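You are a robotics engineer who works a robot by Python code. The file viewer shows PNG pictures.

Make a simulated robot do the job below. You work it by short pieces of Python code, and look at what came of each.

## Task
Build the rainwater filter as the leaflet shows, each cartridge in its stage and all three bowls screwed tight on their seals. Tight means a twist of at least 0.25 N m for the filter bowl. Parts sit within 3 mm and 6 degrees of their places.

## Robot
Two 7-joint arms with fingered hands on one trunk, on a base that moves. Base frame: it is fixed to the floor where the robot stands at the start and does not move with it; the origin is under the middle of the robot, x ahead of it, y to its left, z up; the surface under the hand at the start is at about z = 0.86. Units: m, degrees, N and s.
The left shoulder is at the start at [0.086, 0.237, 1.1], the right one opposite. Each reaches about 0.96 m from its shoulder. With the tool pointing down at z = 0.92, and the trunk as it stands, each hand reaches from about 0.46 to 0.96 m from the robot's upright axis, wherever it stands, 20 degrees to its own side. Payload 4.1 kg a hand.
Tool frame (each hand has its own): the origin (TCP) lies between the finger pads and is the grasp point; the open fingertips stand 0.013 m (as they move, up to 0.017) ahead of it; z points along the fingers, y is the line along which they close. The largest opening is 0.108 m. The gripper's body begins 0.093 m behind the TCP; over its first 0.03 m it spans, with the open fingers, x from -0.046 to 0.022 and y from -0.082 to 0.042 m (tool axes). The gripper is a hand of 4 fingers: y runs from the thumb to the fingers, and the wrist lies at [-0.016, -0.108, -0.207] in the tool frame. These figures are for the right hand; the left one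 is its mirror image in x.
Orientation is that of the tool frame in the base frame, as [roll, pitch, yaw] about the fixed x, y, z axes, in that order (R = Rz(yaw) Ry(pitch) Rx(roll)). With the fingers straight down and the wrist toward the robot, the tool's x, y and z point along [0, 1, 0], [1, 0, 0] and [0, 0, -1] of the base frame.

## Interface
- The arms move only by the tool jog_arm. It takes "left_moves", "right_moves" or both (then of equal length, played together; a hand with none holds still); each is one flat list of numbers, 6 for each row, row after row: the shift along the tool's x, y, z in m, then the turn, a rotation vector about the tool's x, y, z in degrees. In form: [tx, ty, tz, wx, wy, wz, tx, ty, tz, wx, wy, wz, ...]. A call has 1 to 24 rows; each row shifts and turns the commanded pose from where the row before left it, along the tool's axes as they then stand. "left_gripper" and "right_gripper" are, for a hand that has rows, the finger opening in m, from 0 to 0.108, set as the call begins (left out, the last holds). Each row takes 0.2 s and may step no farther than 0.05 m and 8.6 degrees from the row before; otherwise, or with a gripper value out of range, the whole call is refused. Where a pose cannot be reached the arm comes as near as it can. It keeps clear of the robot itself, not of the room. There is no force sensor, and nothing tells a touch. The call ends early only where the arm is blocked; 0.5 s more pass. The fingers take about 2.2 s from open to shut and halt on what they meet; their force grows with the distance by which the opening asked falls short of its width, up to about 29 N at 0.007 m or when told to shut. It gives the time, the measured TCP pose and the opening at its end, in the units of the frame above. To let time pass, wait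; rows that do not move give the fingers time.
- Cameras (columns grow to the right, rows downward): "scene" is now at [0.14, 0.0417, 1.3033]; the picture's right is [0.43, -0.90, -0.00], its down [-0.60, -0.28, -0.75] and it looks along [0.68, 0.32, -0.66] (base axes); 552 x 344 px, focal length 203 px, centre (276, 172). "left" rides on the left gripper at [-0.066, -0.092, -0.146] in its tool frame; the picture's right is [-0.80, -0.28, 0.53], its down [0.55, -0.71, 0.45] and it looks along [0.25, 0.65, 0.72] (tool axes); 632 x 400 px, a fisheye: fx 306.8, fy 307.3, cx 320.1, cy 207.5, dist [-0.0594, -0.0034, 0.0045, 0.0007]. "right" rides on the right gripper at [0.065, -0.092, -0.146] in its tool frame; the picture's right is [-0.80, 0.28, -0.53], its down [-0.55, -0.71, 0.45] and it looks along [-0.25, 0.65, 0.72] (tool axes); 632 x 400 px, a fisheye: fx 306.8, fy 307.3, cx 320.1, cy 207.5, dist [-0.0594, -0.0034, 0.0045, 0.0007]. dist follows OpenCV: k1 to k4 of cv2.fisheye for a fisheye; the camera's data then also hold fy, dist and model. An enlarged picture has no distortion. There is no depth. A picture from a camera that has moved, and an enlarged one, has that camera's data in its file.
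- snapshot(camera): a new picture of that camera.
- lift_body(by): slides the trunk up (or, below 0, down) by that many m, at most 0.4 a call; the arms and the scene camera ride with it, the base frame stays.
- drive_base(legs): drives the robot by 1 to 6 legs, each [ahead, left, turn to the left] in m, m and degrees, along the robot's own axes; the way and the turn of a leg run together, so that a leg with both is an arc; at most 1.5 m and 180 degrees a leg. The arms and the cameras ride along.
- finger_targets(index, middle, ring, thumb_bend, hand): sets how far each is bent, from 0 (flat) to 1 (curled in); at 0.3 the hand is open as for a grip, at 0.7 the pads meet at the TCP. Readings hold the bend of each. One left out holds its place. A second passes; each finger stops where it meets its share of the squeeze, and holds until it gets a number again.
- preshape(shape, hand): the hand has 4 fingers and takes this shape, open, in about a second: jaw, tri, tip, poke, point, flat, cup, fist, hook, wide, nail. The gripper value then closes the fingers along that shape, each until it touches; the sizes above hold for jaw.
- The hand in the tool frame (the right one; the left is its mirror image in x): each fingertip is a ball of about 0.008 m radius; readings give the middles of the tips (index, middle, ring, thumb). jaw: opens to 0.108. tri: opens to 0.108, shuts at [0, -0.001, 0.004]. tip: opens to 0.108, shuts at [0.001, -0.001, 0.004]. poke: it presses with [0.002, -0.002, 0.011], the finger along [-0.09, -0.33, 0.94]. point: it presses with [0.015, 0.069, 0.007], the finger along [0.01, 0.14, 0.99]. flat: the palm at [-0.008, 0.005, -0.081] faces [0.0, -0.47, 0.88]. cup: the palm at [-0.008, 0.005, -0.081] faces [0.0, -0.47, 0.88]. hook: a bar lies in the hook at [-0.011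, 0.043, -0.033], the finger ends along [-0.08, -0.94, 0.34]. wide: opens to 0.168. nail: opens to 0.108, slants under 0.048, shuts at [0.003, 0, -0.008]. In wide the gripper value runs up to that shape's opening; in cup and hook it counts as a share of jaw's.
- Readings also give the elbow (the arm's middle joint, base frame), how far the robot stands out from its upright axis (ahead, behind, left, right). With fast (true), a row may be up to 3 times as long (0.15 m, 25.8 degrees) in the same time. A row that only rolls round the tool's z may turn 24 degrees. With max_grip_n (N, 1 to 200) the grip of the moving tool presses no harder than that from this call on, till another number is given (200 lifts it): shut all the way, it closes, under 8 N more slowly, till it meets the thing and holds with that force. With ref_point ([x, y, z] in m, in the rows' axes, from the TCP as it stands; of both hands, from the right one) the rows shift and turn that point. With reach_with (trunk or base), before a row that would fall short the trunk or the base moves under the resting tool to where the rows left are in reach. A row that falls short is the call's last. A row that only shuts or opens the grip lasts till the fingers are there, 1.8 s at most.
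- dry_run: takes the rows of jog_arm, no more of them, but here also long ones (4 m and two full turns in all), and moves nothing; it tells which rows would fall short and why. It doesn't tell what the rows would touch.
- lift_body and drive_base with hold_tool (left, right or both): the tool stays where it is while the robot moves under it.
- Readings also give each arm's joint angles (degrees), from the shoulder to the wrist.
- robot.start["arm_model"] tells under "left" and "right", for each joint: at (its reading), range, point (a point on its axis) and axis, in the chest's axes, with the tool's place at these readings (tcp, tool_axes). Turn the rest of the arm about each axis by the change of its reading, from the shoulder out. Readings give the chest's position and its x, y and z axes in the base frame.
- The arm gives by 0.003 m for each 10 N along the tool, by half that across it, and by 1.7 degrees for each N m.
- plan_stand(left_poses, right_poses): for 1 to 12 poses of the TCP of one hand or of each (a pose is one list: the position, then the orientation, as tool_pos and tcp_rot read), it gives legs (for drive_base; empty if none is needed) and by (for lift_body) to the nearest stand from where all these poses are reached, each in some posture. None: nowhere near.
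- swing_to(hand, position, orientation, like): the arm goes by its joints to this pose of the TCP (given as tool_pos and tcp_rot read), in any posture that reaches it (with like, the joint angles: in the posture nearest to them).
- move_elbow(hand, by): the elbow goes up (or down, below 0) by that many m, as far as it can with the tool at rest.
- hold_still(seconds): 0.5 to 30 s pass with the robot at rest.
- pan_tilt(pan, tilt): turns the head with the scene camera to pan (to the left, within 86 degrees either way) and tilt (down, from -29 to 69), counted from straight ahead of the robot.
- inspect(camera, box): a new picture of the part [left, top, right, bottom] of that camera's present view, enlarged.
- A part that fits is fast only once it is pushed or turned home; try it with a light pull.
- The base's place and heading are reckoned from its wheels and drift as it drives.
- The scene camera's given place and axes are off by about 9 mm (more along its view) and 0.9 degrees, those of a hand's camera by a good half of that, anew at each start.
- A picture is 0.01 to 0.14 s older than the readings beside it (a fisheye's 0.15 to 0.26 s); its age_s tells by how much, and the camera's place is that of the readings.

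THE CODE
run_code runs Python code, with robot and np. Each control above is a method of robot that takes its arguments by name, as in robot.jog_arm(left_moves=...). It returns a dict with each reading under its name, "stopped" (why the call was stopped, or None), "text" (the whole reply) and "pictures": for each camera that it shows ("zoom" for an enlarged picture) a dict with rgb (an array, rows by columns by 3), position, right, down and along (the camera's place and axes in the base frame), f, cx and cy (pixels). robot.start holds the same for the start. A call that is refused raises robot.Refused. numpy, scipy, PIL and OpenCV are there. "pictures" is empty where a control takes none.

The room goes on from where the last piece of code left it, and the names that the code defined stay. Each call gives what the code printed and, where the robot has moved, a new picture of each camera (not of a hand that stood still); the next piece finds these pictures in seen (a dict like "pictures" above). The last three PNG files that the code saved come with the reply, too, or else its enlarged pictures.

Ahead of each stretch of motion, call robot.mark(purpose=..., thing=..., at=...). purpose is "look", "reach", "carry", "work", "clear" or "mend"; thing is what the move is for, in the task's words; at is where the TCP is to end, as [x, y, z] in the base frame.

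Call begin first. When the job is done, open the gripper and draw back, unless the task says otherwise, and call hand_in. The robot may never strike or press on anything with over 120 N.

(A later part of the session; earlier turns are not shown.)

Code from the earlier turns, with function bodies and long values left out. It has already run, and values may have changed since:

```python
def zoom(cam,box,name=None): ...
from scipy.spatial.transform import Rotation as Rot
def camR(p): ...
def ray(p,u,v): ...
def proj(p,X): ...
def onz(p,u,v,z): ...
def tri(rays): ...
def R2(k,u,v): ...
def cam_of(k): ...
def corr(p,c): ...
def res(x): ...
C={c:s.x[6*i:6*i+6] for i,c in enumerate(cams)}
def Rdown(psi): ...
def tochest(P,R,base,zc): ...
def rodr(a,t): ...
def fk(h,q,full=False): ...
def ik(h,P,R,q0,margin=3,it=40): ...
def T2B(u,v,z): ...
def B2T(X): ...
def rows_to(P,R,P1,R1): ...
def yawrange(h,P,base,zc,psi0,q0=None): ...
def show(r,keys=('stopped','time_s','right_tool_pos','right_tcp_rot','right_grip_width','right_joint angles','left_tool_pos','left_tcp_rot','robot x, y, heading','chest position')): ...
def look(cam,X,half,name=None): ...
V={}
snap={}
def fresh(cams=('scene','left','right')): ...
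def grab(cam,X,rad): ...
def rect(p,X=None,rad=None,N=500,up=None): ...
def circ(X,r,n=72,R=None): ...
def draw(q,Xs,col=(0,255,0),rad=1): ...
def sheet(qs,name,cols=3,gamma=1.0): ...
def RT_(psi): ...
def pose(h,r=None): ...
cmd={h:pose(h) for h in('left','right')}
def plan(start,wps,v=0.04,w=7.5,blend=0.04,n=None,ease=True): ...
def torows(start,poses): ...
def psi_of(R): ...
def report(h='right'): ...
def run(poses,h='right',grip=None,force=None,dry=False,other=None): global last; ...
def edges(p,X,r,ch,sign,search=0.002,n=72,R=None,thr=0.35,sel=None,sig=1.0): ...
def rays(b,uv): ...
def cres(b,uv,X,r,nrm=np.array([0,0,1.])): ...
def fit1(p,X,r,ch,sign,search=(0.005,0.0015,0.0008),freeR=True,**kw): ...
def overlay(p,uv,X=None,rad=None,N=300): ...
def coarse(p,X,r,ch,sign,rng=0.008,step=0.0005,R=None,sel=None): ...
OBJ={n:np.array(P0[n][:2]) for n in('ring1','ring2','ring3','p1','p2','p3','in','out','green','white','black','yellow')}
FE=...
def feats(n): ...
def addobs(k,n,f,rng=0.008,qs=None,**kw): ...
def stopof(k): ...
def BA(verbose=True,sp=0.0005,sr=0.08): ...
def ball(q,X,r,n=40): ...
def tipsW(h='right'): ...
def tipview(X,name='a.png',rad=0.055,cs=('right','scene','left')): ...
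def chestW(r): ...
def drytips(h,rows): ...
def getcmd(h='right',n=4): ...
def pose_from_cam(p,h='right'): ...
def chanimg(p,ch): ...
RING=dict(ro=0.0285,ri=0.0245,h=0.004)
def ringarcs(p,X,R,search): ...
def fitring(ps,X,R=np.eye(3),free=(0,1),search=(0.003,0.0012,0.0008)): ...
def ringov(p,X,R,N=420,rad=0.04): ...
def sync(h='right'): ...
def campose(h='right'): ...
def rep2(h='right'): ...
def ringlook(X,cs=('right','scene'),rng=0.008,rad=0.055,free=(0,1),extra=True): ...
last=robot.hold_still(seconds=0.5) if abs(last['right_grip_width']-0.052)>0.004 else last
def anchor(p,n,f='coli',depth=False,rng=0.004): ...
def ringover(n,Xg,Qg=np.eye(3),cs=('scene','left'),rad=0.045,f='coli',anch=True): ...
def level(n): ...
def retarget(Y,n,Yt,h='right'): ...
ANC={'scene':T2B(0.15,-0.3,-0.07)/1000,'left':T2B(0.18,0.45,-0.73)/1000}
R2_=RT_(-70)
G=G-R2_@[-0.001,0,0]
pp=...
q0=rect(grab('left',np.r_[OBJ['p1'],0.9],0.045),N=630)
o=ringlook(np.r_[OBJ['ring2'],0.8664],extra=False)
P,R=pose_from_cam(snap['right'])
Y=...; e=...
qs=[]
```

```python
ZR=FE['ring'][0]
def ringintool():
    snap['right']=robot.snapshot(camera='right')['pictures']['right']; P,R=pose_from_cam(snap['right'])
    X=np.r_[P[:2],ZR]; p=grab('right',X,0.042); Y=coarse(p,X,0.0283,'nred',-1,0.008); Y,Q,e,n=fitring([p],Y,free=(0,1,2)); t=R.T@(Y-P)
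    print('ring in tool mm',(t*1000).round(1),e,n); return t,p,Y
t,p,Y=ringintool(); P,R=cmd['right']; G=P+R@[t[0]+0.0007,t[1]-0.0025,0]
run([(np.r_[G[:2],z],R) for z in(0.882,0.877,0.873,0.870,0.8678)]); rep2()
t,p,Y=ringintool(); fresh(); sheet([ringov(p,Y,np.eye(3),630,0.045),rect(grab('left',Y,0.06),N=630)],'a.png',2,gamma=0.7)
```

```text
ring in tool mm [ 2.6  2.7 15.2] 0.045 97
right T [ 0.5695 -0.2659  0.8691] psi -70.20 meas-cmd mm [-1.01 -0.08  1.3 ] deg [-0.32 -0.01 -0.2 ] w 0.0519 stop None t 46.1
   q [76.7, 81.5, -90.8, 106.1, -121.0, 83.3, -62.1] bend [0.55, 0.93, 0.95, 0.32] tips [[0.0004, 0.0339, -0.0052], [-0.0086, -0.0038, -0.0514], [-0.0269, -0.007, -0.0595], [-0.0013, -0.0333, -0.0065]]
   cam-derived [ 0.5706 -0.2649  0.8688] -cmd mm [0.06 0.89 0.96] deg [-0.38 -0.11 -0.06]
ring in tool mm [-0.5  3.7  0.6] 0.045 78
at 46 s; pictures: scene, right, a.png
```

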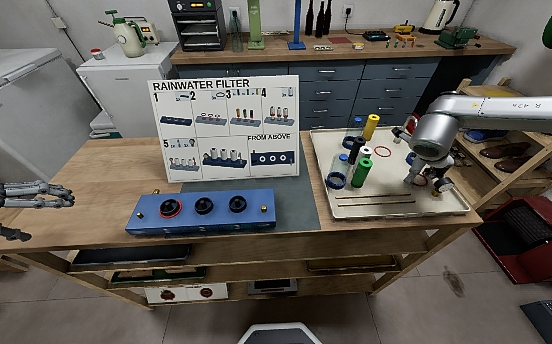

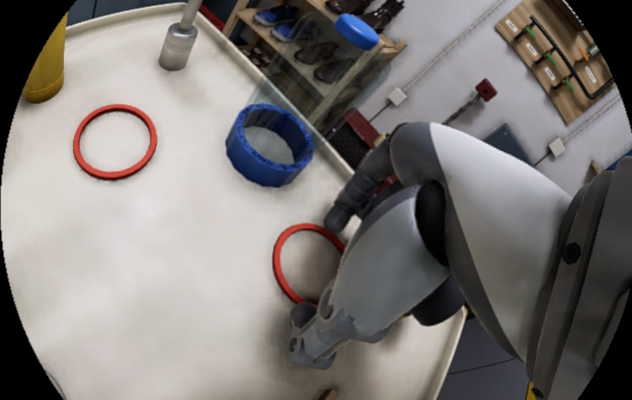

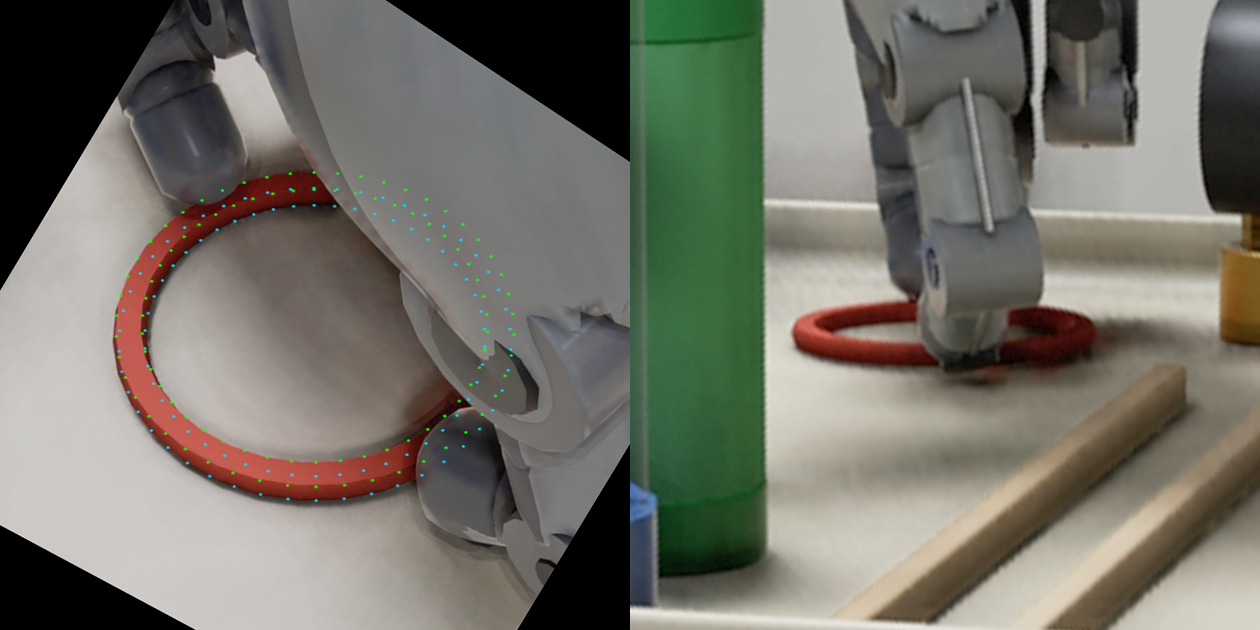

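```python
def heldring():
    snap['right']=robot.snapshot(camera='right')['pictures']['right']; P,R=pose_from_cam(snap['right'])
    X=P+R@[-0.001,0.003,0.001]; p=grab('right',X,0.042); Y=coarse(p,X,0.0283,'nred',-1,0.004); Y,Q,e,n=fitring([p],Y,free=(0,1,2,3,4))
    t=R.T@(Y-P); nn=R.T@Q[:,2]; print('held ring in tool',(t*1000).round(1),nn,e,n); return t,nn,e
run([cmd['right']],grip=0.0,force=5)
robot.mark(purpose="carry",thing="second seal",at=[float(OBJ['p2'][0]),float(OBJ['p2'][1]),0.90])
P,R=cmd['right']; run([(P+[0,0,z],R) for z in(0.003,0.008,0.015,0.023)])
t,nn,e=heldring()
ZC=FE['coli'][0]
if last['right_grip_width']>0.045 and abs(t[2])<0.006:
    P,R0=cmd['right']; R=RT_(-5); R=level(R@nn)@R; G=np.r_[OBJ['p2'],ZC+0.018]-R@t
    pp=plan(cmd['right'],[(P+[0,0,0.115],RT_(-62)),(T2B(0.50,0.1,1.01),RT_(-25)),(G+[0,0,0.06],R),(G,R)],v=0.043,blend=0.04); print(len(pp))
    run(pp); rep2()
```

```text
right T [ 0.5694 -0.2655  0.8682] psi -70.20 meas-cmd mm [-1.11  0.36  0.4 ] deg [-0.35  0.09 -0.2 ] w 0.0495 stop None t 46.7
   q [76.6, 81.4, -90.8, 106.1, -121.1, 83.2, -62.1] bend [0.58, 0.93, 0.95, 0.32] tips [[0.0006, 0.0318, -0.0075], [-0.0086, -0.0038, -0.0514], [-0.0269, -0.007, -0.0595], [-0.0017, -0.0319, -0.0082]]
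right T [ 0.5677 -0.2653  0.8901] psi -70.10 meas-cmd mm [-2.81  0.54 -0.7 ] deg [ 0.06  0.13 -0.1 ] w 0.0459 stop None t 48.0
   q [78.2, 83.1, -89.8, 107.2, -119.3, 84.7, -63.8] bend [0.6, 0.97, 0.99, 0.29] tips [[0.0004, 0.0285, -0.0077], [-0.0099, -0.0036, -0.0578], [-0.0266, -0.0074, -0.066], [-0.0021, -0.0344, -0.008]]
held ring in tool [ 0.3 -0.4  0.3] [-0.0208 -0.0082 -0.9998] 0.074 82
21
right T [0.4815 0.3785 0.928 ] psi -5.21 meas-cmd mm [ 1.9   0.23 -0.25] deg [-0.01  0.03 -0.21] w 0.0466 stop None t 53.4
   q [102.1, 8.1, -82.7, 95.1, -115.8, 92.5, -66.7] bend [0.61, 1.0, 1.0, 0.28] tips [[0.001, 0.0296, -0.0087], [-0.0095, -0.0024, -0.0627], [-0.0268, -0.0048, -0.0688], [-0.0021, -0.0344, -0.008]]
   cam-derived [0.482  0.3788 0.9264] -cmd mm [ 2.4   0.55 -1.82] deg [ 0.11  0.11 -0.01]
at 53 s; pictures: scene, right, 330_zoom.png
```

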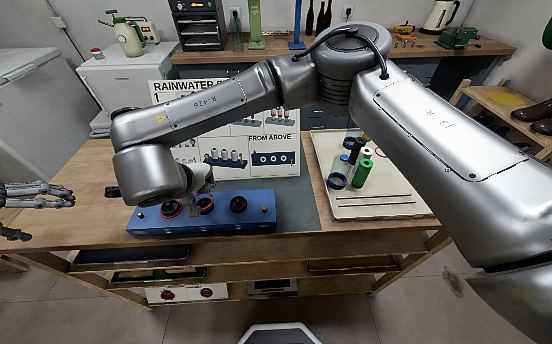

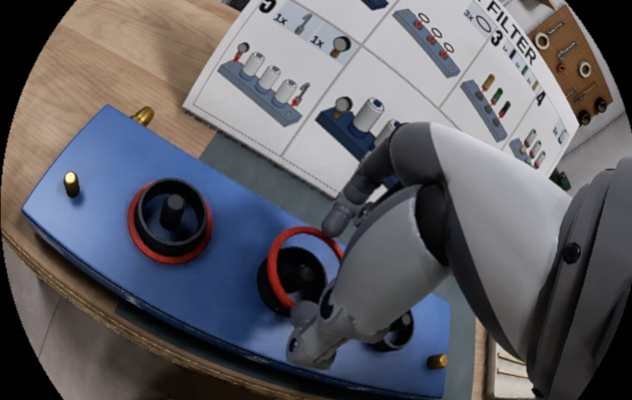

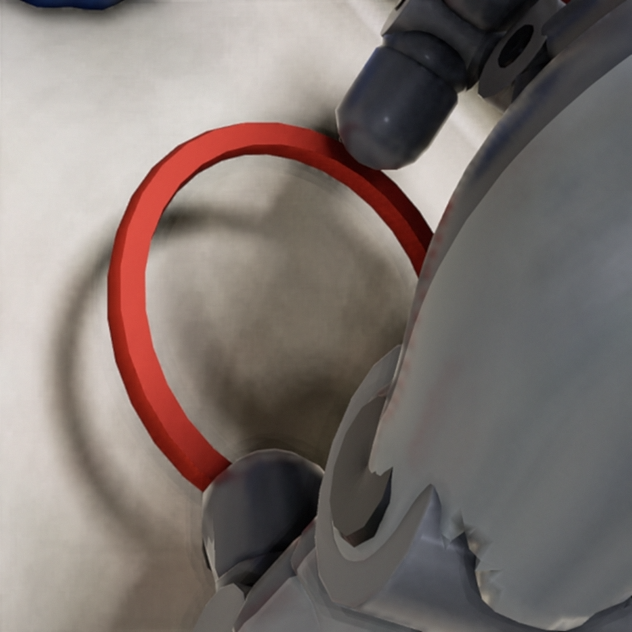

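```python
def setanc(ns,cs=('scene','left')):
    fresh()
    for c in cs:
        es=[]
        for n in ns:
            try:
                e=anchor(grab(c,np.r_[OBJ[n],ZC],0.03),n,rng=0.003)['err']; print(c,n,e)
                if e[1]<0.07 and e[2]>=25: es.append(e[0])
            except Exception as ex: print(c,n,ex)
        if es: ANC[c]=T2B(*np.median(es,0))/1000
def ringover(n,Xg,Qg=np.eye(3),cs=('scene','left'),rad=0.045):
    fresh(); ps=[]; Xc=np.r_[OBJ[n],(ZC+Xg[2])/2]
    for c in cs:
        p=grab(c,Xc,rad); p['position']=p['position']-ANC[c]; ps.append(p)
    rs=[]
    for p in ps:
        Y=coarse(p,Xg,RING['ro'],'nred',-1,0.005,R=Qg); o=corr(p,C[p['cam']])['position']; rs.append((o,(Y-o)/np.linalg.norm(Y-o)))
    Y=tri(rs)[0]
    Y,Q,e,k=fitring(ps,Y+[0,0,0.001],Qg,free=(0,1,2,3,4)); print('ring',B2T(Y),B2T(Q[:,2]),e,k,'off collar mm',(B2T(Y-np.r_[OBJ[n],ZC])*1000).round(2))
    qs=[]
    for p in ps+[grab('right',Xc,rad)]:
        q=rect(p,Xc,rad,420)
        for r in(RING['ro'],RING['ri']): draw(q,circ(Y,r,48,Q))
        draw(q,circ(np.r_[OBJ[n],ZC],FE['coli'][1],48),(255,255,0)); qs.append(q)
    sheet(qs,'a.png',3,gamma=0.7); return Y,Q
setanc(('p1','p2','p3')); t,nn,e=heldring(); P,R=campose()
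Y,Q=ringover('p2',P+R@t)
```

```text
scene p1 (array([ 0.03, -0.49, -0.28]), 0.043, 49)
scene p2 (array([-0.05, -0.56, -0.26]), 0.038, 47)
scene p3 (array([-0.11, -0.54, -0.19]), 0.045, 59)
left p1 (array([-0.47, -0.46,  0.35]), 0.046, 46)
left p2 (array([-0.75, -0.5 ,  0.35]), 0.028, 61)
left p3 (array([-0.99, -0.51,  0.37]), 0.084, 17)
held ring in tool [ 2.2 -4.  -4.7] [-0.057   0.011  -0.9983] 0.127 75
ring [0.4797 0.3786 0.9269] [-0.0075 -0.0179  0.9998] 0.163 187 off collar mm [ 0.5  -0.03 16.96]
at 53 s; pictures: a.png
```

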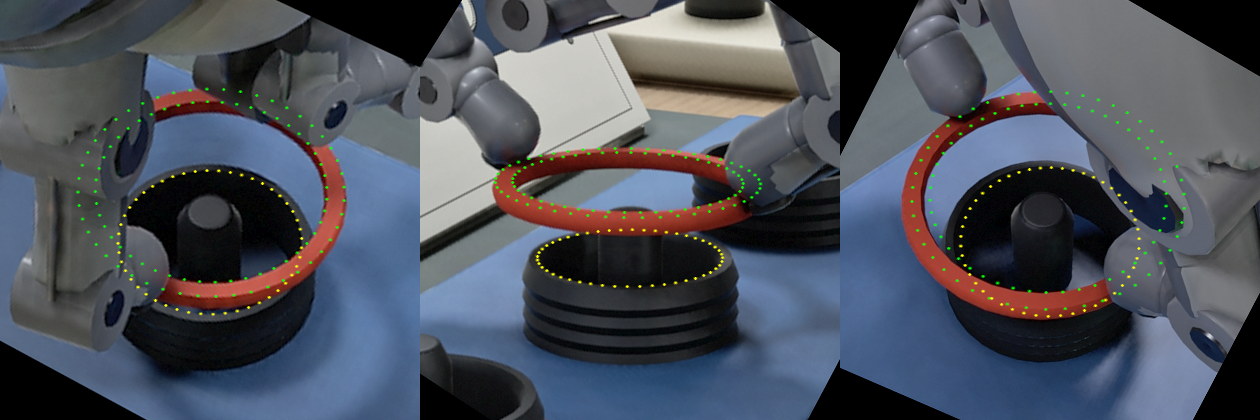

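```python
def seat_ring(n,Y,Q):
    tgt=retarget(Y,Q[:,2],np.r_[OBJ[n],ZC+0.006]+T2B(0.001,0,0))
    run(plan(cmd['right'],[tgt],v=0.005,w=2.5))
    Y,Q=ringover(n,np.r_[OBJ[n],ZC+0.006])
    d=np.r_[OBJ[n]-Y[:2],0]
    if np.linalg.norm(d)>0.004: return Y,Q
    P,R=cmd['right']; dz=(ZC-0.0095)-Y[2]
    run([(P+d*0.8+[0,0,-0.0005],R)]*int(np.linalg.norm(d)>0.001)+[(P+d+[0,0,dz*f],R) for f in(0.15,0.4,0.65,0.87,1)]); rep2()
    return ringover(n,np.r_[OBJ[n],ZC-0.0095])
Y,Q=seat_ring('p2',Y,Q)
```

```text
right T [0.4824 0.3785 0.9163] psi -5.22 meas-cmd mm [ 2.31  0.17 -1.  ] deg [-0.07 -0.21 -0.21] w 0.0466 stop None t 54.7
   q [101.6, 7.1, -83.8, 94.0, -116.0, 92.4, -67.2] bend [0.61, 1.0, 1.0, 0.28] tips [[0.001, 0.0296, -0.0087], [-0.0095, -0.0024, -0.0627], [-0.0268, -0.0048, -0.0688], [-0.0021, -0.0344, -0.008]]
ring [0.48   0.378  0.9159] [-0.0117  0.0049  0.9999] 0.228 182 off collar mm [ 0.79 -0.67  6.  ]
right T [0.4801 0.3787 0.9022] psi -5.02 meas-cmd mm [ 0.8  -0.28  0.4 ] deg [-0.07 -0.21 -0.01] w 0.0465 stop None t 56.4
   q [100.7, 6.3, -84.9, 93.7, -117.1, 91.8, -66.4] bend [0.61, 1.0, 1.0, 0.28] tips [[0.001, 0.0296, -0.0087], [-0.0095, -0.0024, -0.0627], [-0.0268, -0.0048, -0.0688], [-0.0021, -0.0344, -0.008]]
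   cam-derived [0.4809 0.3789 0.9022] -cmd mm [ 1.56 -0.17  0.4 ] deg [-0.06 -0.02 -0.03]
ring [0.4789 0.3789 0.9017] [-0.0152 -0.0154  0.9998] 0.389 167 off collar mm [-0.27  0.24 -8.25]
at 56 s; pictures: scene, right, a.png
```

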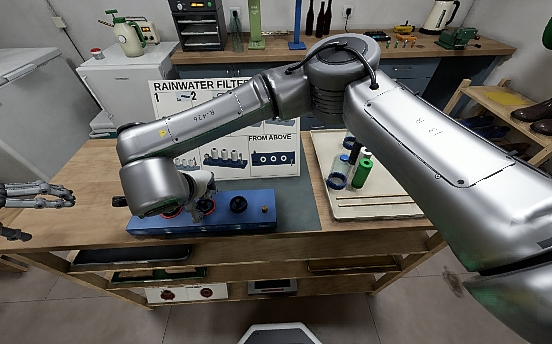

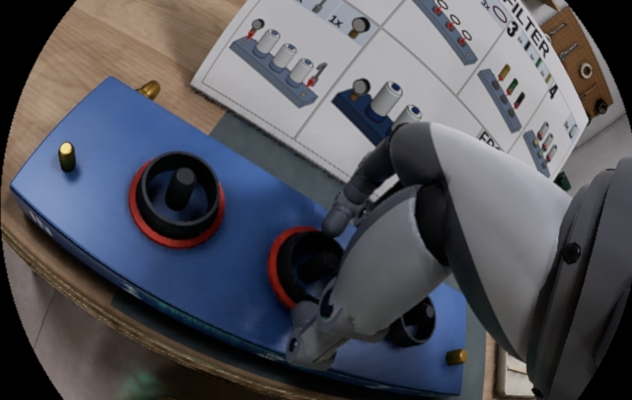

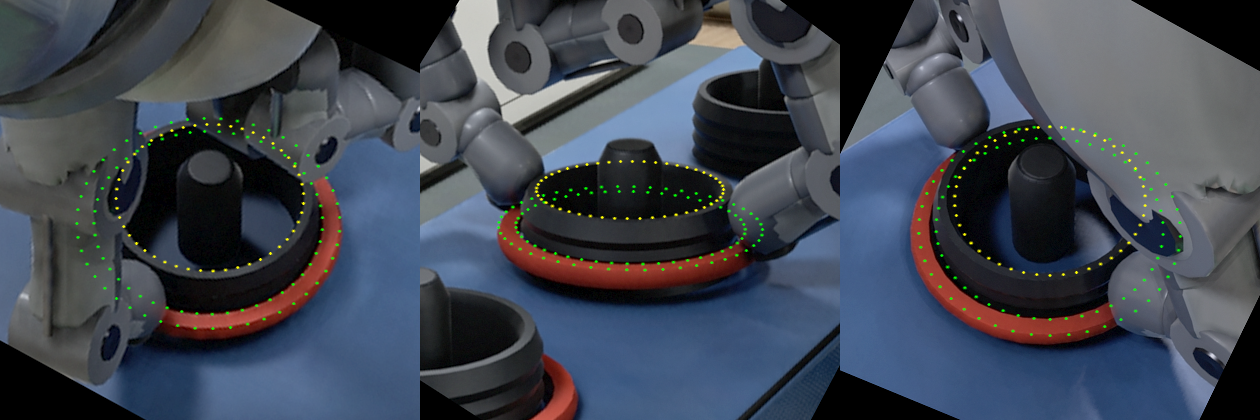

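```python
P,R=cmd['right']
robot.mark(purpose="clear",thing="second seal",at=[float(P[0]),float(P[1]),0.96])
run([(P+[0,0,-0.0015],R)],grip=0.057,force=200)
if last['right_grip_width']<0.054: run([cmd['right']],grip=0.057)
R3=RT_(-15); G=np.r_[OBJ['ring3'],0]-R3@[-0.0007,0.0025,0]
robot.mark(purpose="reach",thing="third seal",at=[float(G[0]),float(G[1]),0.868])
P,R=cmd['right']
pp=plan(cmd['right'],[(P+[0,0,0.075],RT_(-5)),(T2B(0.54,0.08,1.015),RT_(-10)),(G+[0,0,1.015],R3),(G+[0,0,0.885],R3)],v=0.046,blend=0.035); print(len(pp))
run(pp,grip=0.052); rep2()
t,p,Y=ringintool(); fresh()
sheet([ringov(p,Y,np.eye(3),630,0.045),rect(grab('left',np.r_[OBJ['p2'],0.9],0.045),N=630)],'a.png',2,gamma=0.7)
```

```text
right T [0.4811 0.3786 0.9022] psi -5.02 meas-cmd mm [ 1.79 -0.41  1.9 ] deg [-0.07 -0.21 -0.01] w 0.0486 stop None t 57.1
   q [100.6, 6.2, -85.0, 93.7, -117.1, 91.8, -66.3] bend [0.6, 1.0, 1.0, 0.25] tips [[0.0008, 0.0293, -0.0087], [-0.0095, -0.0024, -0.0627], [-0.0268, -0.0048, -0.0688], [-0.0017, -0.0357, -0.0073]]
right T [0.4812 0.3787 0.9023] psi -5.02 meas-cmd mm [ 1.81 -0.31  2.  ] deg [-0.07 -0.21 -0.01] w 0.0574 stop None t 57.9
   q [100.6, 6.2, -85.0, 93.7, -117.2, 91.8, -66.3] bend [0.52, 0.93, 0.96, 0.36] tips [[-0.0001, 0.0358, -0.0026], [-0.0091, -0.0039, -0.0521], [-0.0267, -0.008, -0.0614], [-0.0035, -0.0376, -0.0047]]
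20
right T [ 0.7045 -0.2093  0.8833] psi -15.00 meas-cmd mm [ 0.54  0.45 -1.7 ] deg [ 0.05  0.19 -0.  ] w 0.0521 stop None t 63.1
   q [74.1, 76.2, -84.7, 88.6, -114.3, 48.3, -122.7] bend [0.55, 0.93, 0.95, 0.31] tips [[-0.0001, 0.0333, -0.0063], [-0.0094, -0.0042, -0.0515], [-0.0271, -0.0081, -0.0598], [-0.0022, -0.034, -0.0069]]
   cam-derived [ 0.7047 -0.2087  0.8818] -cmd mm [ 0.67  1.   -3.18] deg [0.03 0.19 0.06]
ring in tool mm [-0.4  2.8 13.8] 0.051 92
at 63 s; pictures: scene, right, a.png
```

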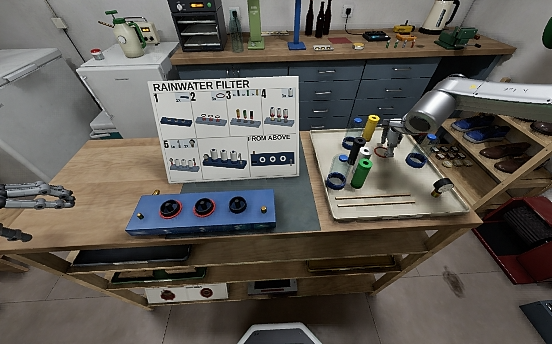

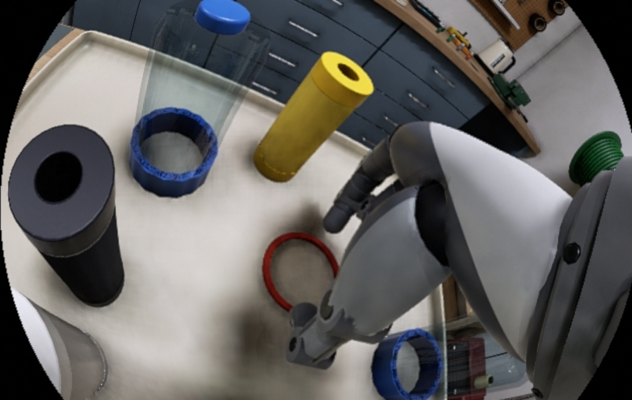

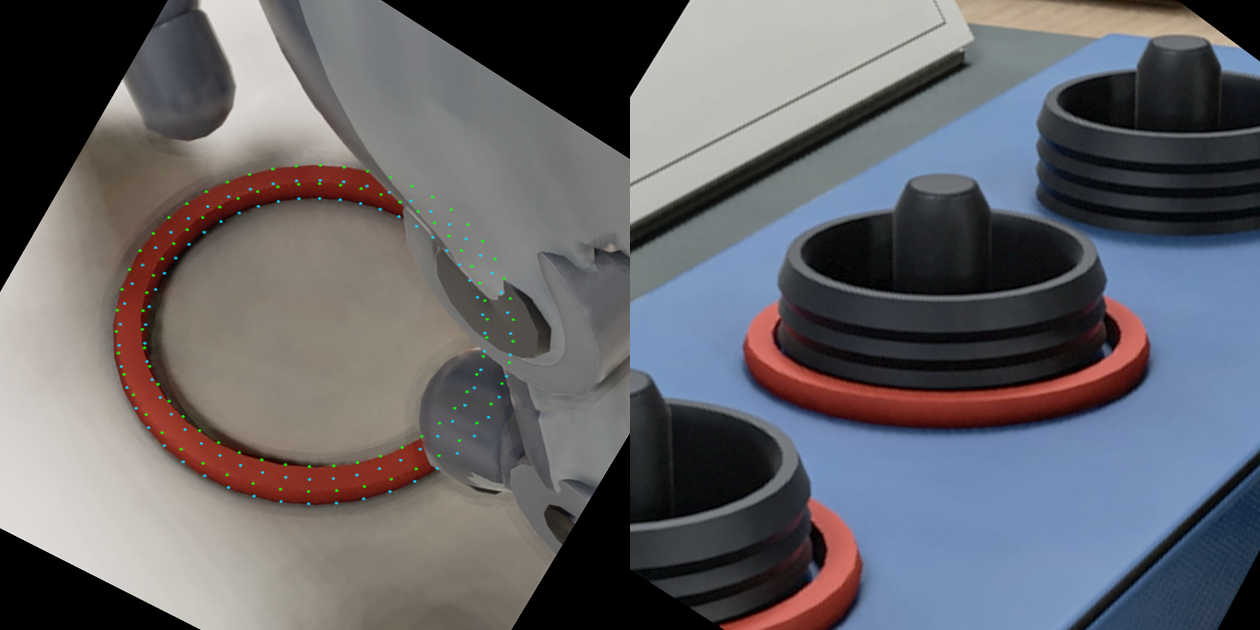

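```python
V['F_right_ring3']=p
V['F_right_bB']=grab('right',T2B(0.75,-0.106,0.91),0.075); V['F_right_bBb']=grab('right',T2B(0.75,-0.106,0.875),0.04)
V['F_right_yellow']=grab('right',np.r_[OBJ['yellow'],0.958],0.025); V['F_right_black']=grab('right',np.r_[OBJ['black'],0.958],0.025)
P,R=cmd['right']; G=P+R@[t[0]+0.0007,t[1]-0.0028,0]
run([(np.r_[G[:2],z],R) for z in(0.882,0.877,0.873,0.8705,0.8685)]); rep2(); t,p,Y=ringintool()
if t[2]>0.0016: run([(cmd['right'][0]+[0,0,-t[2]],R)]); t,p,Y=ringintool()
run([cmd['right']],grip=0.0,force=5)
robot.mark(purpose="carry",thing="third seal",at=[float(OBJ['p3'][0]),float(OBJ['p3'][1]),0.90])
P,R=cmd['right']; run([(P+[0,0,z],R) for z in(0.003,0.008,0.015,0.023)])
t,nn,e=heldring()
if last['right_grip_width']>0.043 and abs(t[2])<0.006:
    P,R0=cmd['right']; R=RT_(-10); R=level(R@nn)@R; G=np.r_[OBJ['p3'],ZC+0.018]-R@t
    pp=plan(cmd['right'],[(P+[0,0,0.12],RT_(-15)),(T2B(0.53,0.05,1.015),RT_(-12)),(G+[0,0,0.06],R),(G,R)],v=0.043,blend=0.04); print(len(pp))
    run(pp); rep2(); setanc(('p1','p2','p3')); P,R=campose(); Y,Q=ringover('p3',P+R@t)
```

```text
right T [ 0.7031 -0.2105  0.8711] psi -14.90 meas-cmd mm [-0.96 -1.07  2.6 ] deg [-0.05 -0.19  0.1 ] w 0.0515 stop None t 64.4
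   q [75.3, 75.8, -87.7, 88.5, -115.0, 46.6, -120.9] bend [0.56, 0.93, 0.95, 0.31] tips [[-0.0001, 0.0333, -0.0063], [-0.0094, -0.0042, -0.0515], [-0.0271, -0.0081, -0.0598], [-0.0022, -0.034, -0.0069]]
   cam-derived [ 0.7035 -0.2103  0.8704] -cmd mm [-0.58 -0.87  1.88] deg [-0.06 -0.07 -0.08]
ring in tool mm [-0.2  3.6  1.5] 0.058 83
right T [ 0.7034 -0.209   0.8694] psi -14.90 meas-cmd mm [-0.73  0.42  0.9 ] deg [-0.05 -0.19  0.1 ] w 0.0447 stop None t 65.5
   q [75.3, 75.7, -87.7, 88.5, -115.0, 46.6, -120.9] bend [0.62, 0.93, 0.95, 0.27] tips [[0.0009, 0.0279, -0.0066], [-0.0094, -0.0042, -0.0515], [-0.0271, -0.0081, -0.0598], [-0.0016, -0.0348, -0.0072]]
right T [ 0.7035 -0.2096  0.8895] psi -15.00 meas-cmd mm [-0.64 -0.11 -2.  ] deg [ 0.03  0.1  -0.  ] w 0.0277 stop None t 66.8
   q [76.7, 77.0, -87.0, 89.2, -112.9, 48.2, -122.8] bend [0.72, 0.93, 0.95, 0.21] tips [[0.0022, 0.0109, -0.0072], [-0.0094, -0.0042, -0.0515], [-0.0271, -0.0081, -0.0598], [-0.0015, -0.0333, -0.0072]]
held ring in tool [-2.8 10.5  6.3] [ 0.2229 -0.0593 -0.973 ] 0.26 73
at 67 s; pictures: scene, right, 382_zoom.png, 386_zoom.png, 390_zoom.png
```

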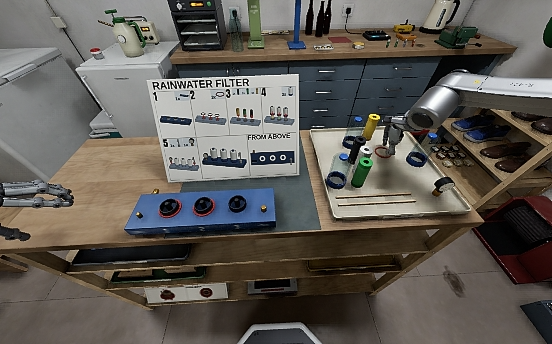

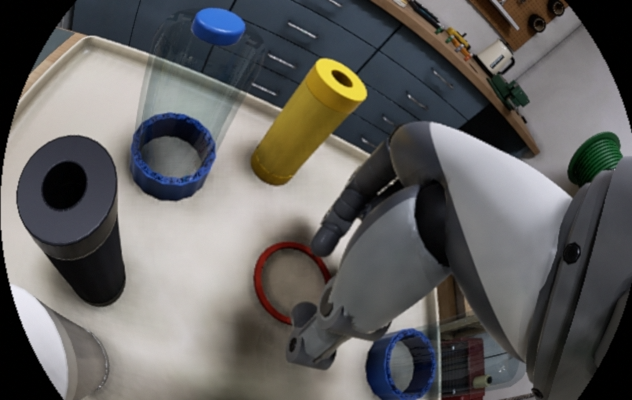

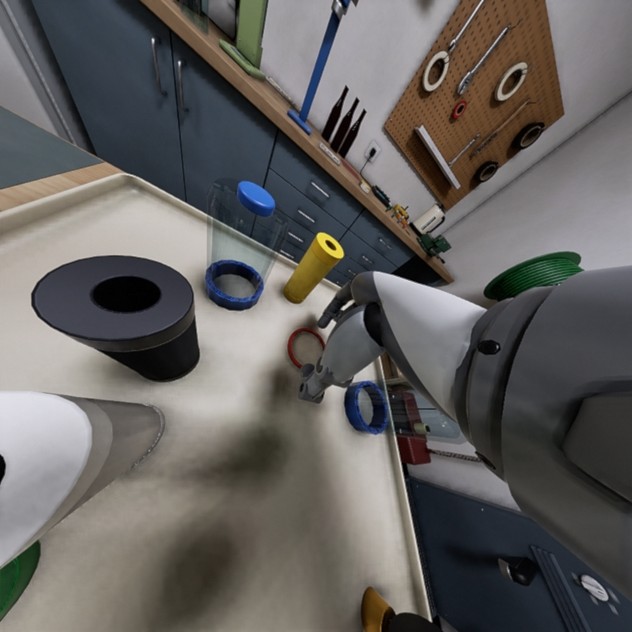

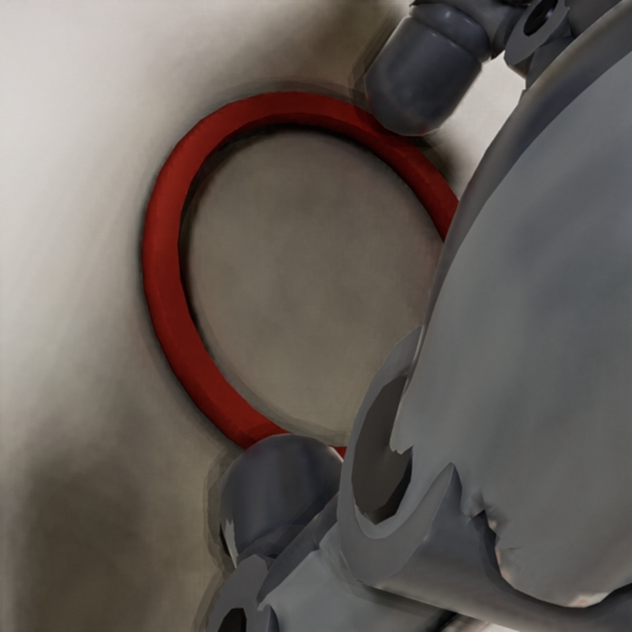

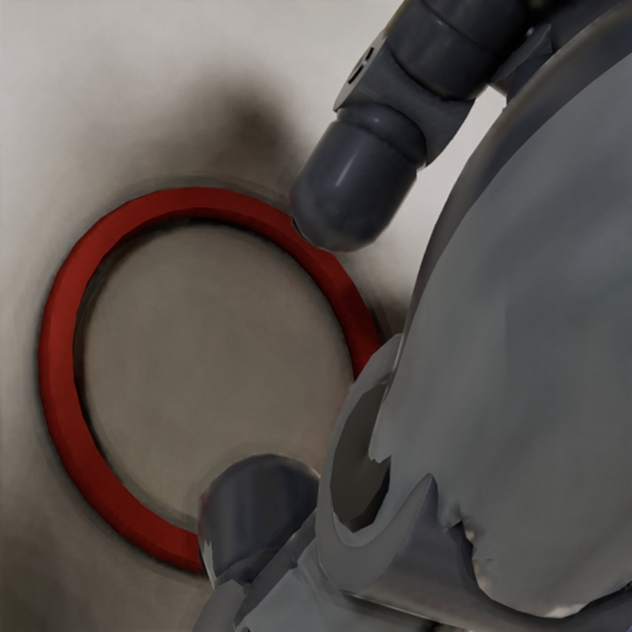

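```python
P,R0=cmd['right']; R=RT_(-15)@Rot.from_euler('x',-0.8,degrees=True).as_matrix()
robot.mark(purpose="mend",thing="third seal",at=[float(P[0]),float(P[1]),0.867])
t,p,Y=ringintool(); G=P+R0@[t[0]+0.0007,t[1]-0.0028,0]
run([(np.r_[G[:2],0.888],R),(np.r_[G[:2],0.884],R)],grip=0.053,force=200)
if abs(last['right_grip_width']-0.053)>0.002: run([cmd['right']],grip=0.053)
rep2(); t,p,Y=ringintool(); sheet([ringov(p,Y,np.eye(3),630,0.045)],'a.png',1,gamma=0.7)
```

```text
ring in tool mm [ 0.6 -3.2 20.1] 0.05 92
right T [ 0.6977 -0.2082  0.883 ] psi -14.90 meas-cmd mm [-0.91 -1.66 -1.  ] deg [ 0.19 -0.05  0.1 ] w 0.0514 stop None t 68.3
   q [76.0, 77.4, -87.0, 91.2, -115.7, 47.7, -119.7] bend [0.55, 0.93, 0.95, 0.22] tips [[-0.0004, 0.0346, -0.0052], [-0.0094, -0.0042, -0.0515], [-0.0271, -0.0081, -0.0598], [-0.0015, -0.0333, -0.0072]]
   cam-derived [ 0.6984 -0.2075  0.8824] -cmd mm [-0.22 -0.94 -1.61] deg [ 0.16 -0.03  0.07]
ring in tool mm [-0.2  2.3 14. ] 0.047 90
at 68 s; pictures: scene, right, a.png
```

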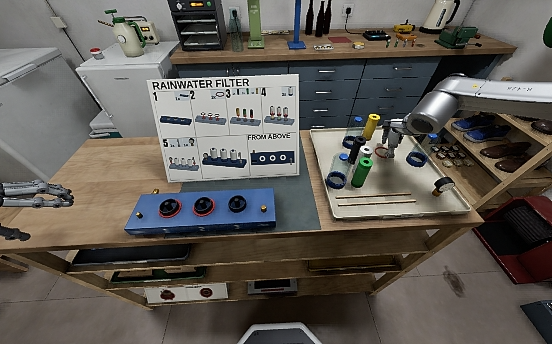

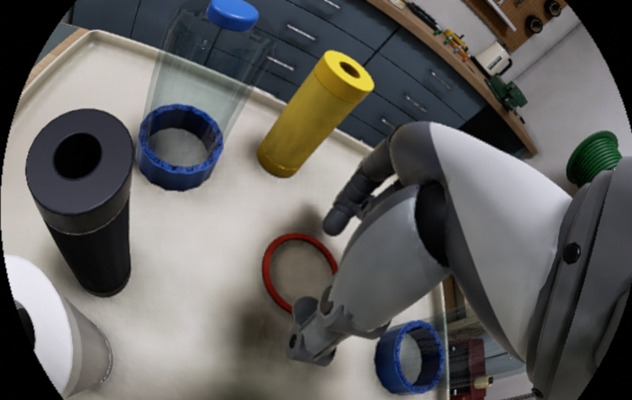

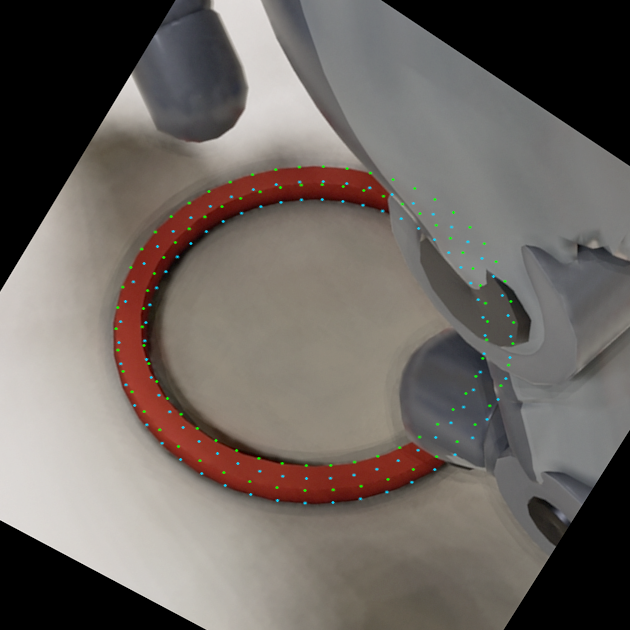

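```python
def toolview(p,Xt,rad=0.02,N=420):
    P,R=pose_from_cam(p); return rect(p,P+R@Xt,rad,N,up=-R[:,2])
snap['right']=robot.snapshot(camera='right')['pictures']['right']; P,R=pose_from_cam(snap['right'])
p=grab('right',P+R@[0,0,0.01],0.048)
sheet([toolview(pp_,np.array(x)) for x in([0,-0.03,-0.003],[0,0.033,-0.003]) for pp_ in(V['E_right_ring2'],V['F_right_ring3'],p)],'a.png',3,gamma=0.7)
```

```text
at 68 s; pictures: a.png
```

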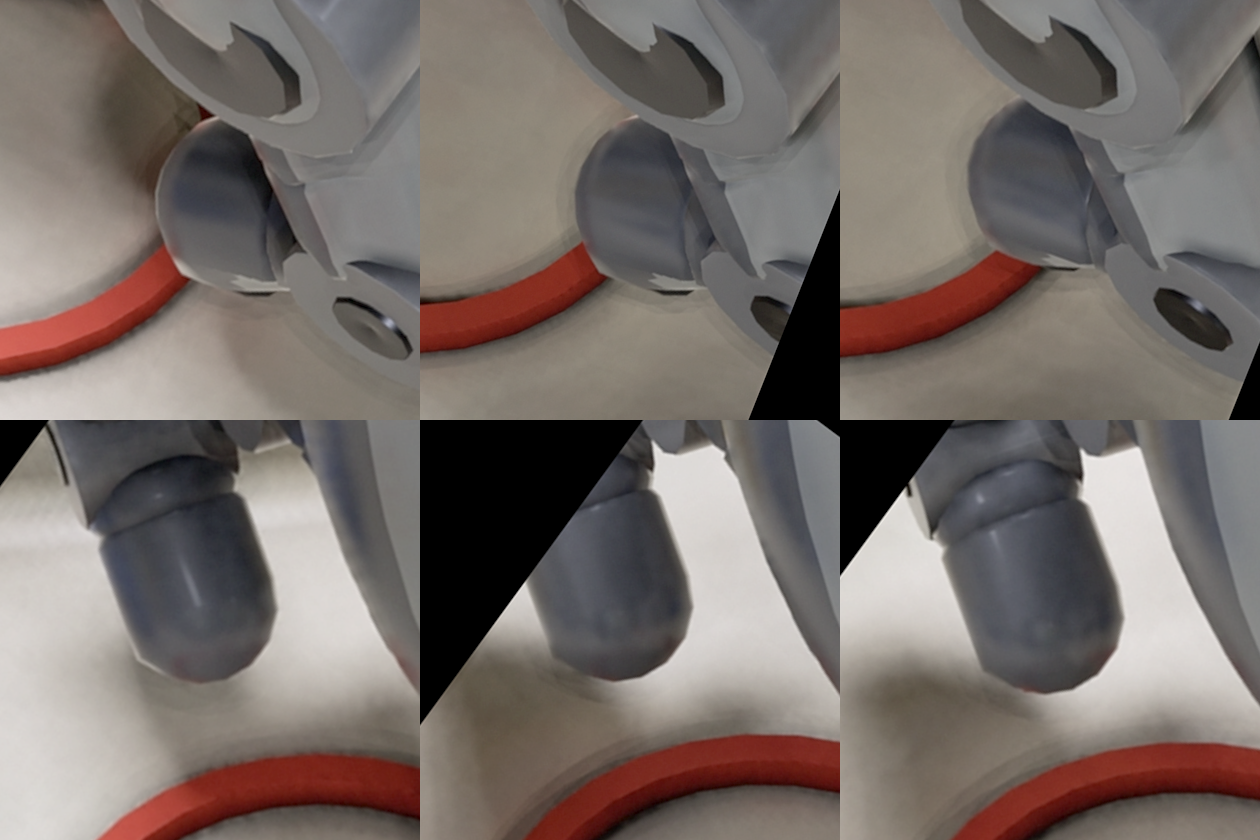

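```python
P,R=cmd['right']
run([(np.r_[P[:2],z],R) for z in(0.882,0.880,0.879,0.879)],grip=0.0565)
t,p,Y=ringintool(); P,R=pose_from_cam(snap['right']); p=grab('right',P+R@[0,0,0.01],0.048)
sheet([toolview(pp_,np.array(x)) for x in([0,-0.03,-0.003],[0,0.033,-0.003]) for pp_ in(V['E_right_ring2'],V['F_right_ring3'],p)],'a.png',3,gamma=0.7)
```

```text
right T [ 0.6969 -0.2071  0.8784] psi -14.90 meas-cmd mm [-1.67 -0.46 -0.6 ] deg [ 0.19 -0.05  0.1 ] w 0.0556 stop None t 69.3
   q [75.6, 77.0, -87.1, 91.1, -116.3, 47.5, -119.2] bend [0.52, 0.93, 0.95, 0.32] tips [[-0.0001, 0.0352, -0.0028], [-0.0094, -0.0042, -0.0515], [-0.0271, -0.0081, -0.0598], [-0.0022, -0.0352, -0.0055]]
ring in tool mm [-0.1  2.7  9.4] 0.064 91
at 69 s; pictures: scene, right, a.png
```

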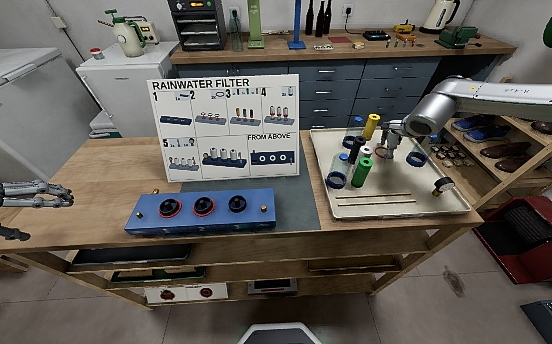

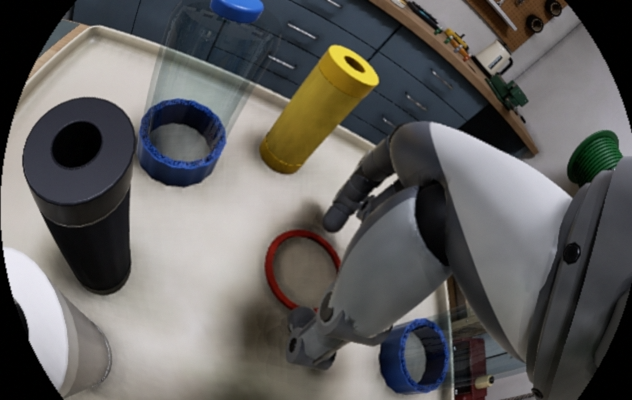

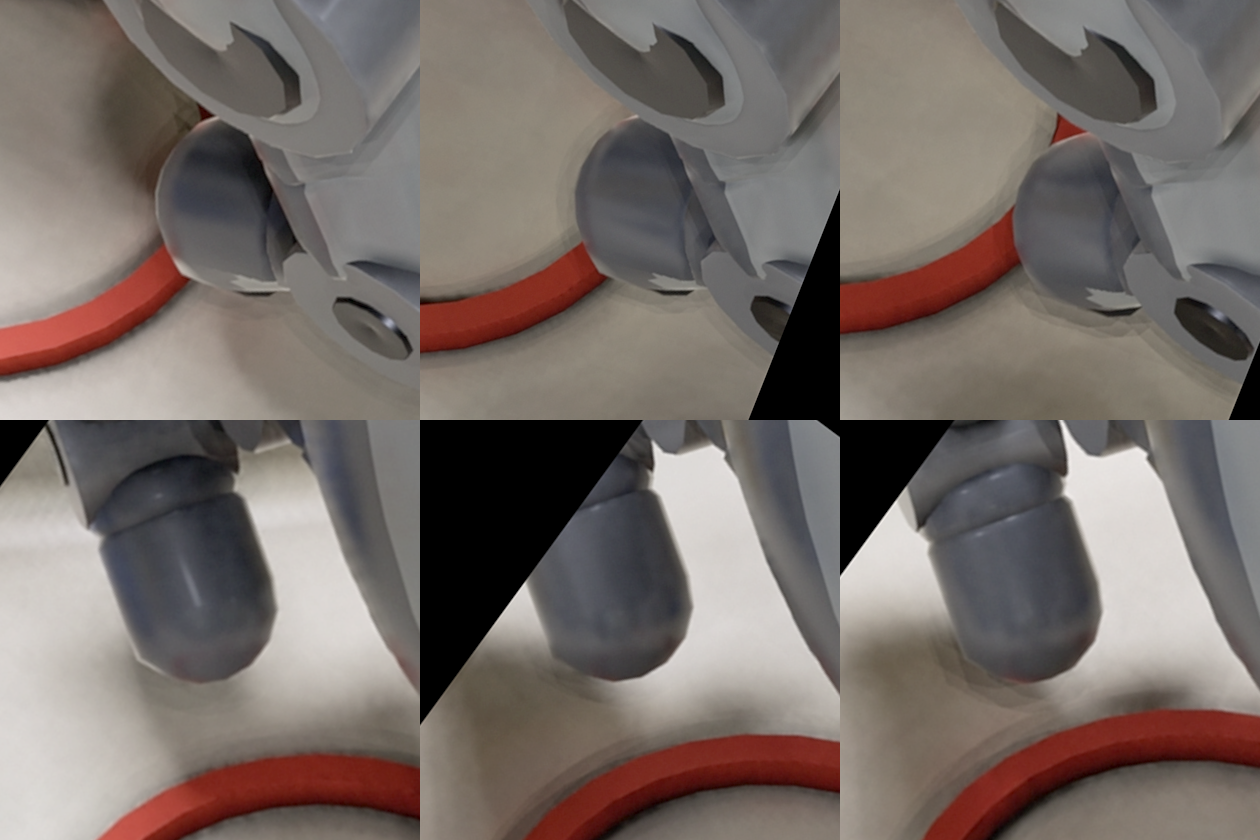

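```python
P,R=cmd['right']
run([(np.r_[P[:2],z],R) for z in(0.875,0.871,0.868)]); rep2(); t,p,Y=ringintool()
run([(np.r_[P[:2],0.8665],R)],grip=0.0,force=5); run([cmd['right']],grip=0.0); rep2(); t,p,Y=ringintool()
sheet([ringov(p,Y,np.eye(3),630,0.045)],'a.png',1,gamma=0.7)
robot.mark(purpose="carry",thing="third seal",at=[float(OBJ['p3'][0]),float(OBJ['p3'][1]),0.90])
P,R=cmd['right']; run([(P+[0,0,z],R) for z in(0.004,0.009,0.016,0.024)])
t,nn,e=heldring()
if last['right_grip_width']>0.043 and abs(t[2])<0.006:
    P,R0=cmd['right']; R=RT_(-10); R=level(R@nn)@R; G=np.r_[OBJ['p3'],ZC+0.018]-R@t
    pp=plan(cmd['right'],[(P+[0,0,0.12],RT_(-15)),(T2B(0.53,0.05,1.015),RT_(-12)),(G+[0,0,0.06],R),(G,R)],v=0.043,blend=0.04); print(len(pp))
    run(pp); rep2(); setanc(('p1','p2','p3')); P,R=campose(); Y,Q=ringover('p3',P+R@t)
```

```text
right T [ 0.6971 -0.2064  0.8703] psi -14.90 meas-cmd mm [-1.51  0.22  2.3 ] deg [0.34 0.12 0.1 ] w 0.0554 stop None t 70.3
   q [74.8, 76.5, -87.2, 90.6, -116.9, 46.8, -118.9] bend [0.52, 0.93, 0.95, 0.32] tips [[-0.0001, 0.0352, -0.0028], [-0.0094, -0.0042, -0.0515], [-0.0271, -0.0081, -0.0598], [-0.0022, -0.0352, -0.0055]]
   cam-derived [ 0.6984 -0.2078  0.8689] -cmd mm [-0.17 -1.19  0.89] deg [0.29 0.06 0.06]
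ring in tool mm [-0.9  2.9  0.8] 0.066 82
right T [ 0.698  -0.2072  0.8687] psi -15.00 meas-cmd mm [-0.57 -0.61  2.2 ] deg [0.22 0.04 0.  ] w 0.0515 stop None t 71.0
   q [74.6, 76.4, -87.2, 90.5, -117.2, 46.6, -118.6] bend [0.57, 0.93, 0.95, 0.34] tips [[-0.0004, 0.0317, -0.0063], [-0.0094, -0.0042, -0.0515], [-0.0271, -0.0081, -0.0598], [-0.002, -0.0329, -0.0073]]
right T [ 0.6971 -0.2074  0.8686] psi -15.00 meas-cmd mm [-1.54 -0.8   2.1 ] deg [0.27 0.24 0.  ] w 0.0503 stop None t 71.7
   q [74.7, 76.4, -87.2, 90.4, -116.9, 46.7, -118.9] bend [0.58, 0.98, 0.99, 0.29] tips [[0.0003, 0.0314, -0.0073], [-0.0089, -0.0041, -0.0586], [-0.0261, -0.0077, -0.0664], [-0.002, -0.0329, -0.0073]]
   cam-derived [ 0.6972 -0.2072  0.8666] -cmd mm [-1.44 -0.62  0.06] deg [0.23 0.06 0.08]
ring in tool mm [-0.1 -1.  -3.3] 0.077 76
right T [ 0.698  -0.2069  0.8916] psi -15.10 meas-cmd mm [-0.6 -0.3  1.1] deg [ 0.07 -0.12 -0.1 ] w 0.0481 stop None t 72.9
   q [76.3, 77.7, -86.5, 91.4, -115.2, 48.4, -120.3] bend [0.59, 0.99, 1.0, 0.28] tips [[0.0008, 0.0302, -0.0079], [-0.0093, -0.003, -0.0612], [-0.0267, -0.006, -0.0689], [-0.002, -0.0329, -0.0073]]
held ring in tool [-0.2  0.2  1.1] [-0.0366 -0.0308 -0.9989] 0.068 79
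19
right T [0.4796 0.2914 0.9268] psi -10.17 meas-cmd mm [-0.62  2.5  -2.2 ] deg [ 0.02  0.13 -0.14] w 0.0478 stop None t 77.3
   q [99.2, 18.5, -83.7, 107.6, -114.5, 95.6, -61.4] bend [0.59, 0.99, 1.0, 0.29] tips [[0.0008, 0.0302, -0.0079], [-0.0093, -0.003, -0.0612], [-0.0267, -0.006, -0.0689], [-0.002, -0.0329, -0.0073]]
   cam-derived [0.479  0.2897 0.9266] -cmd mm [-1.16  0.83 -2.45] deg [0.09 0.19 0.01]
scene p1 (array([ 0.04, -0.55, -0.3 ]), 0.04, 60)
scene p2 (array([-0.06, -0.6 , -0.28]), 0.039, 36)
scene p3 (array([0.91, 0.09, 0.65]), 0.266, 37)
left p1 (array([-0.18,  0.51, -1.36]), 0.046, 63)
left p2 (array([-0.22,  0.4 , -1.42]), 0.031, 46)
left p3 (array([-0.13,  0.41, -1.59]), 0.027, 67)
ring [0.4783 0.2898 0.9252] [ 0.0066 -0.0541  0.9985] 0.129 172 off collar mm [-2.06  1.11 15.23]
at 77 s; pictures: scene, right, a.png
```

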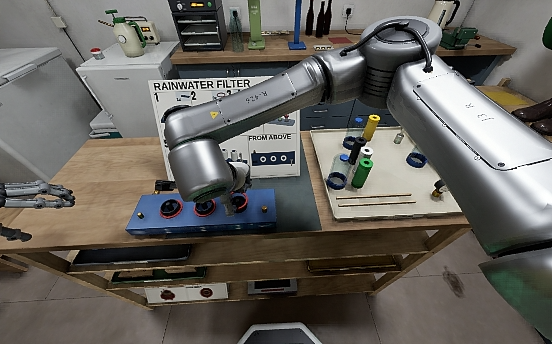

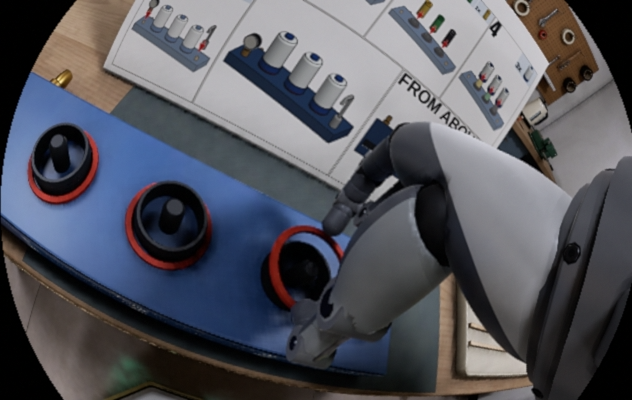

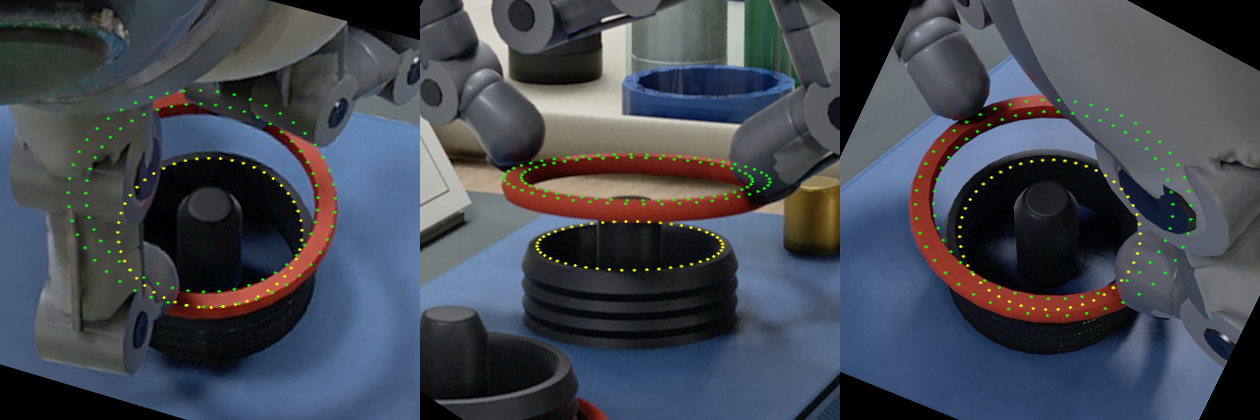

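```python
_ro=ringover
def ringover(n,Xg,Qg=np.eye(3),**kw):
    setanc([m for m in('p1','p2','p3') if m!=n]); return _ro(n,Xg,Qg,**kw)
Y=Y+T2B(0.001,0,0)   # the arm's last offset was the other way; no pre-compensation
Y,Q=seat_ring('p3',Y,Q)
```

```text
right T [0.4802 0.2893 0.9185] psi -10.18 meas-cmd mm [-2.    1.31 -1.32] deg [ 0.09  0.03 -0.08] w 0.0478 stop None t 78.3
   q [99.6, 16.8, -85.1, 105.6, -114.3, 96.8, -62.6] bend [0.59, 0.99, 1.0, 0.29] tips [[0.0008, 0.0302, -0.0079], [-0.0093, -0.003, -0.0612], [-0.0267, -0.006, -0.0689], [-0.002, -0.0329, -0.0073]]
scene p1 (array([ 0.07, -0.51, -0.26]), 0.041, 59)
scene p2 (array([-0.02, -0.57, -0.25]), 0.042, 29)
left p1 (array([-0.22,  0.44, -1.26]), 0.057, 62)
left p2 (array([-0.29,  0.34, -1.35]), 0.058, 45)
ring [0.4801 0.2886 0.9185] [-0.0054 -0.0018  1.    ] 0.216 173 off collar mm [-0.22 -0.03  8.53]
right T [0.482  0.2883 0.903 ] psi -10.17 meas-cmd mm [-0.4   0.25  1.21] deg [ 0.07 -0.07 -0.07] w 0.0478 stop None t 79.8
   q [98.4, 16.0, -86.6, 105.2, -115.9, 96.0, -61.8] bend [0.59, 0.99, 1.0, 0.29] tips [[0.0008, 0.0302, -0.0079], [-0.0093, -0.003, -0.0612], [-0.0267, -0.006, -0.0689], [-0.002, -0.0329, -0.0073]]
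   cam-derived [0.4815 0.2886 0.9   ] -cmd mm [-0.91  0.62 -1.81] deg [-0.02  0.21 -0.14]
scene p1 (array([ 0.08, -0.52, -0.26]), 0.044, 47)
scene p2 (array([-0.51, -0.  , -0.35]), 0.26, 54)
left p1 (array([-0.09,  0.58, -1.39]), 0.047, 63)
left p2 (array([-0.11,  0.47, -1.48]), 0.051, 51)
ring [0.4815 0.2878 0.9006] [-0.0249 -0.0429  0.9988] 0.383 155 off collar mm [ 1.19 -0.83 -9.33]
at 80 s; pictures: scene, right, a.png
```

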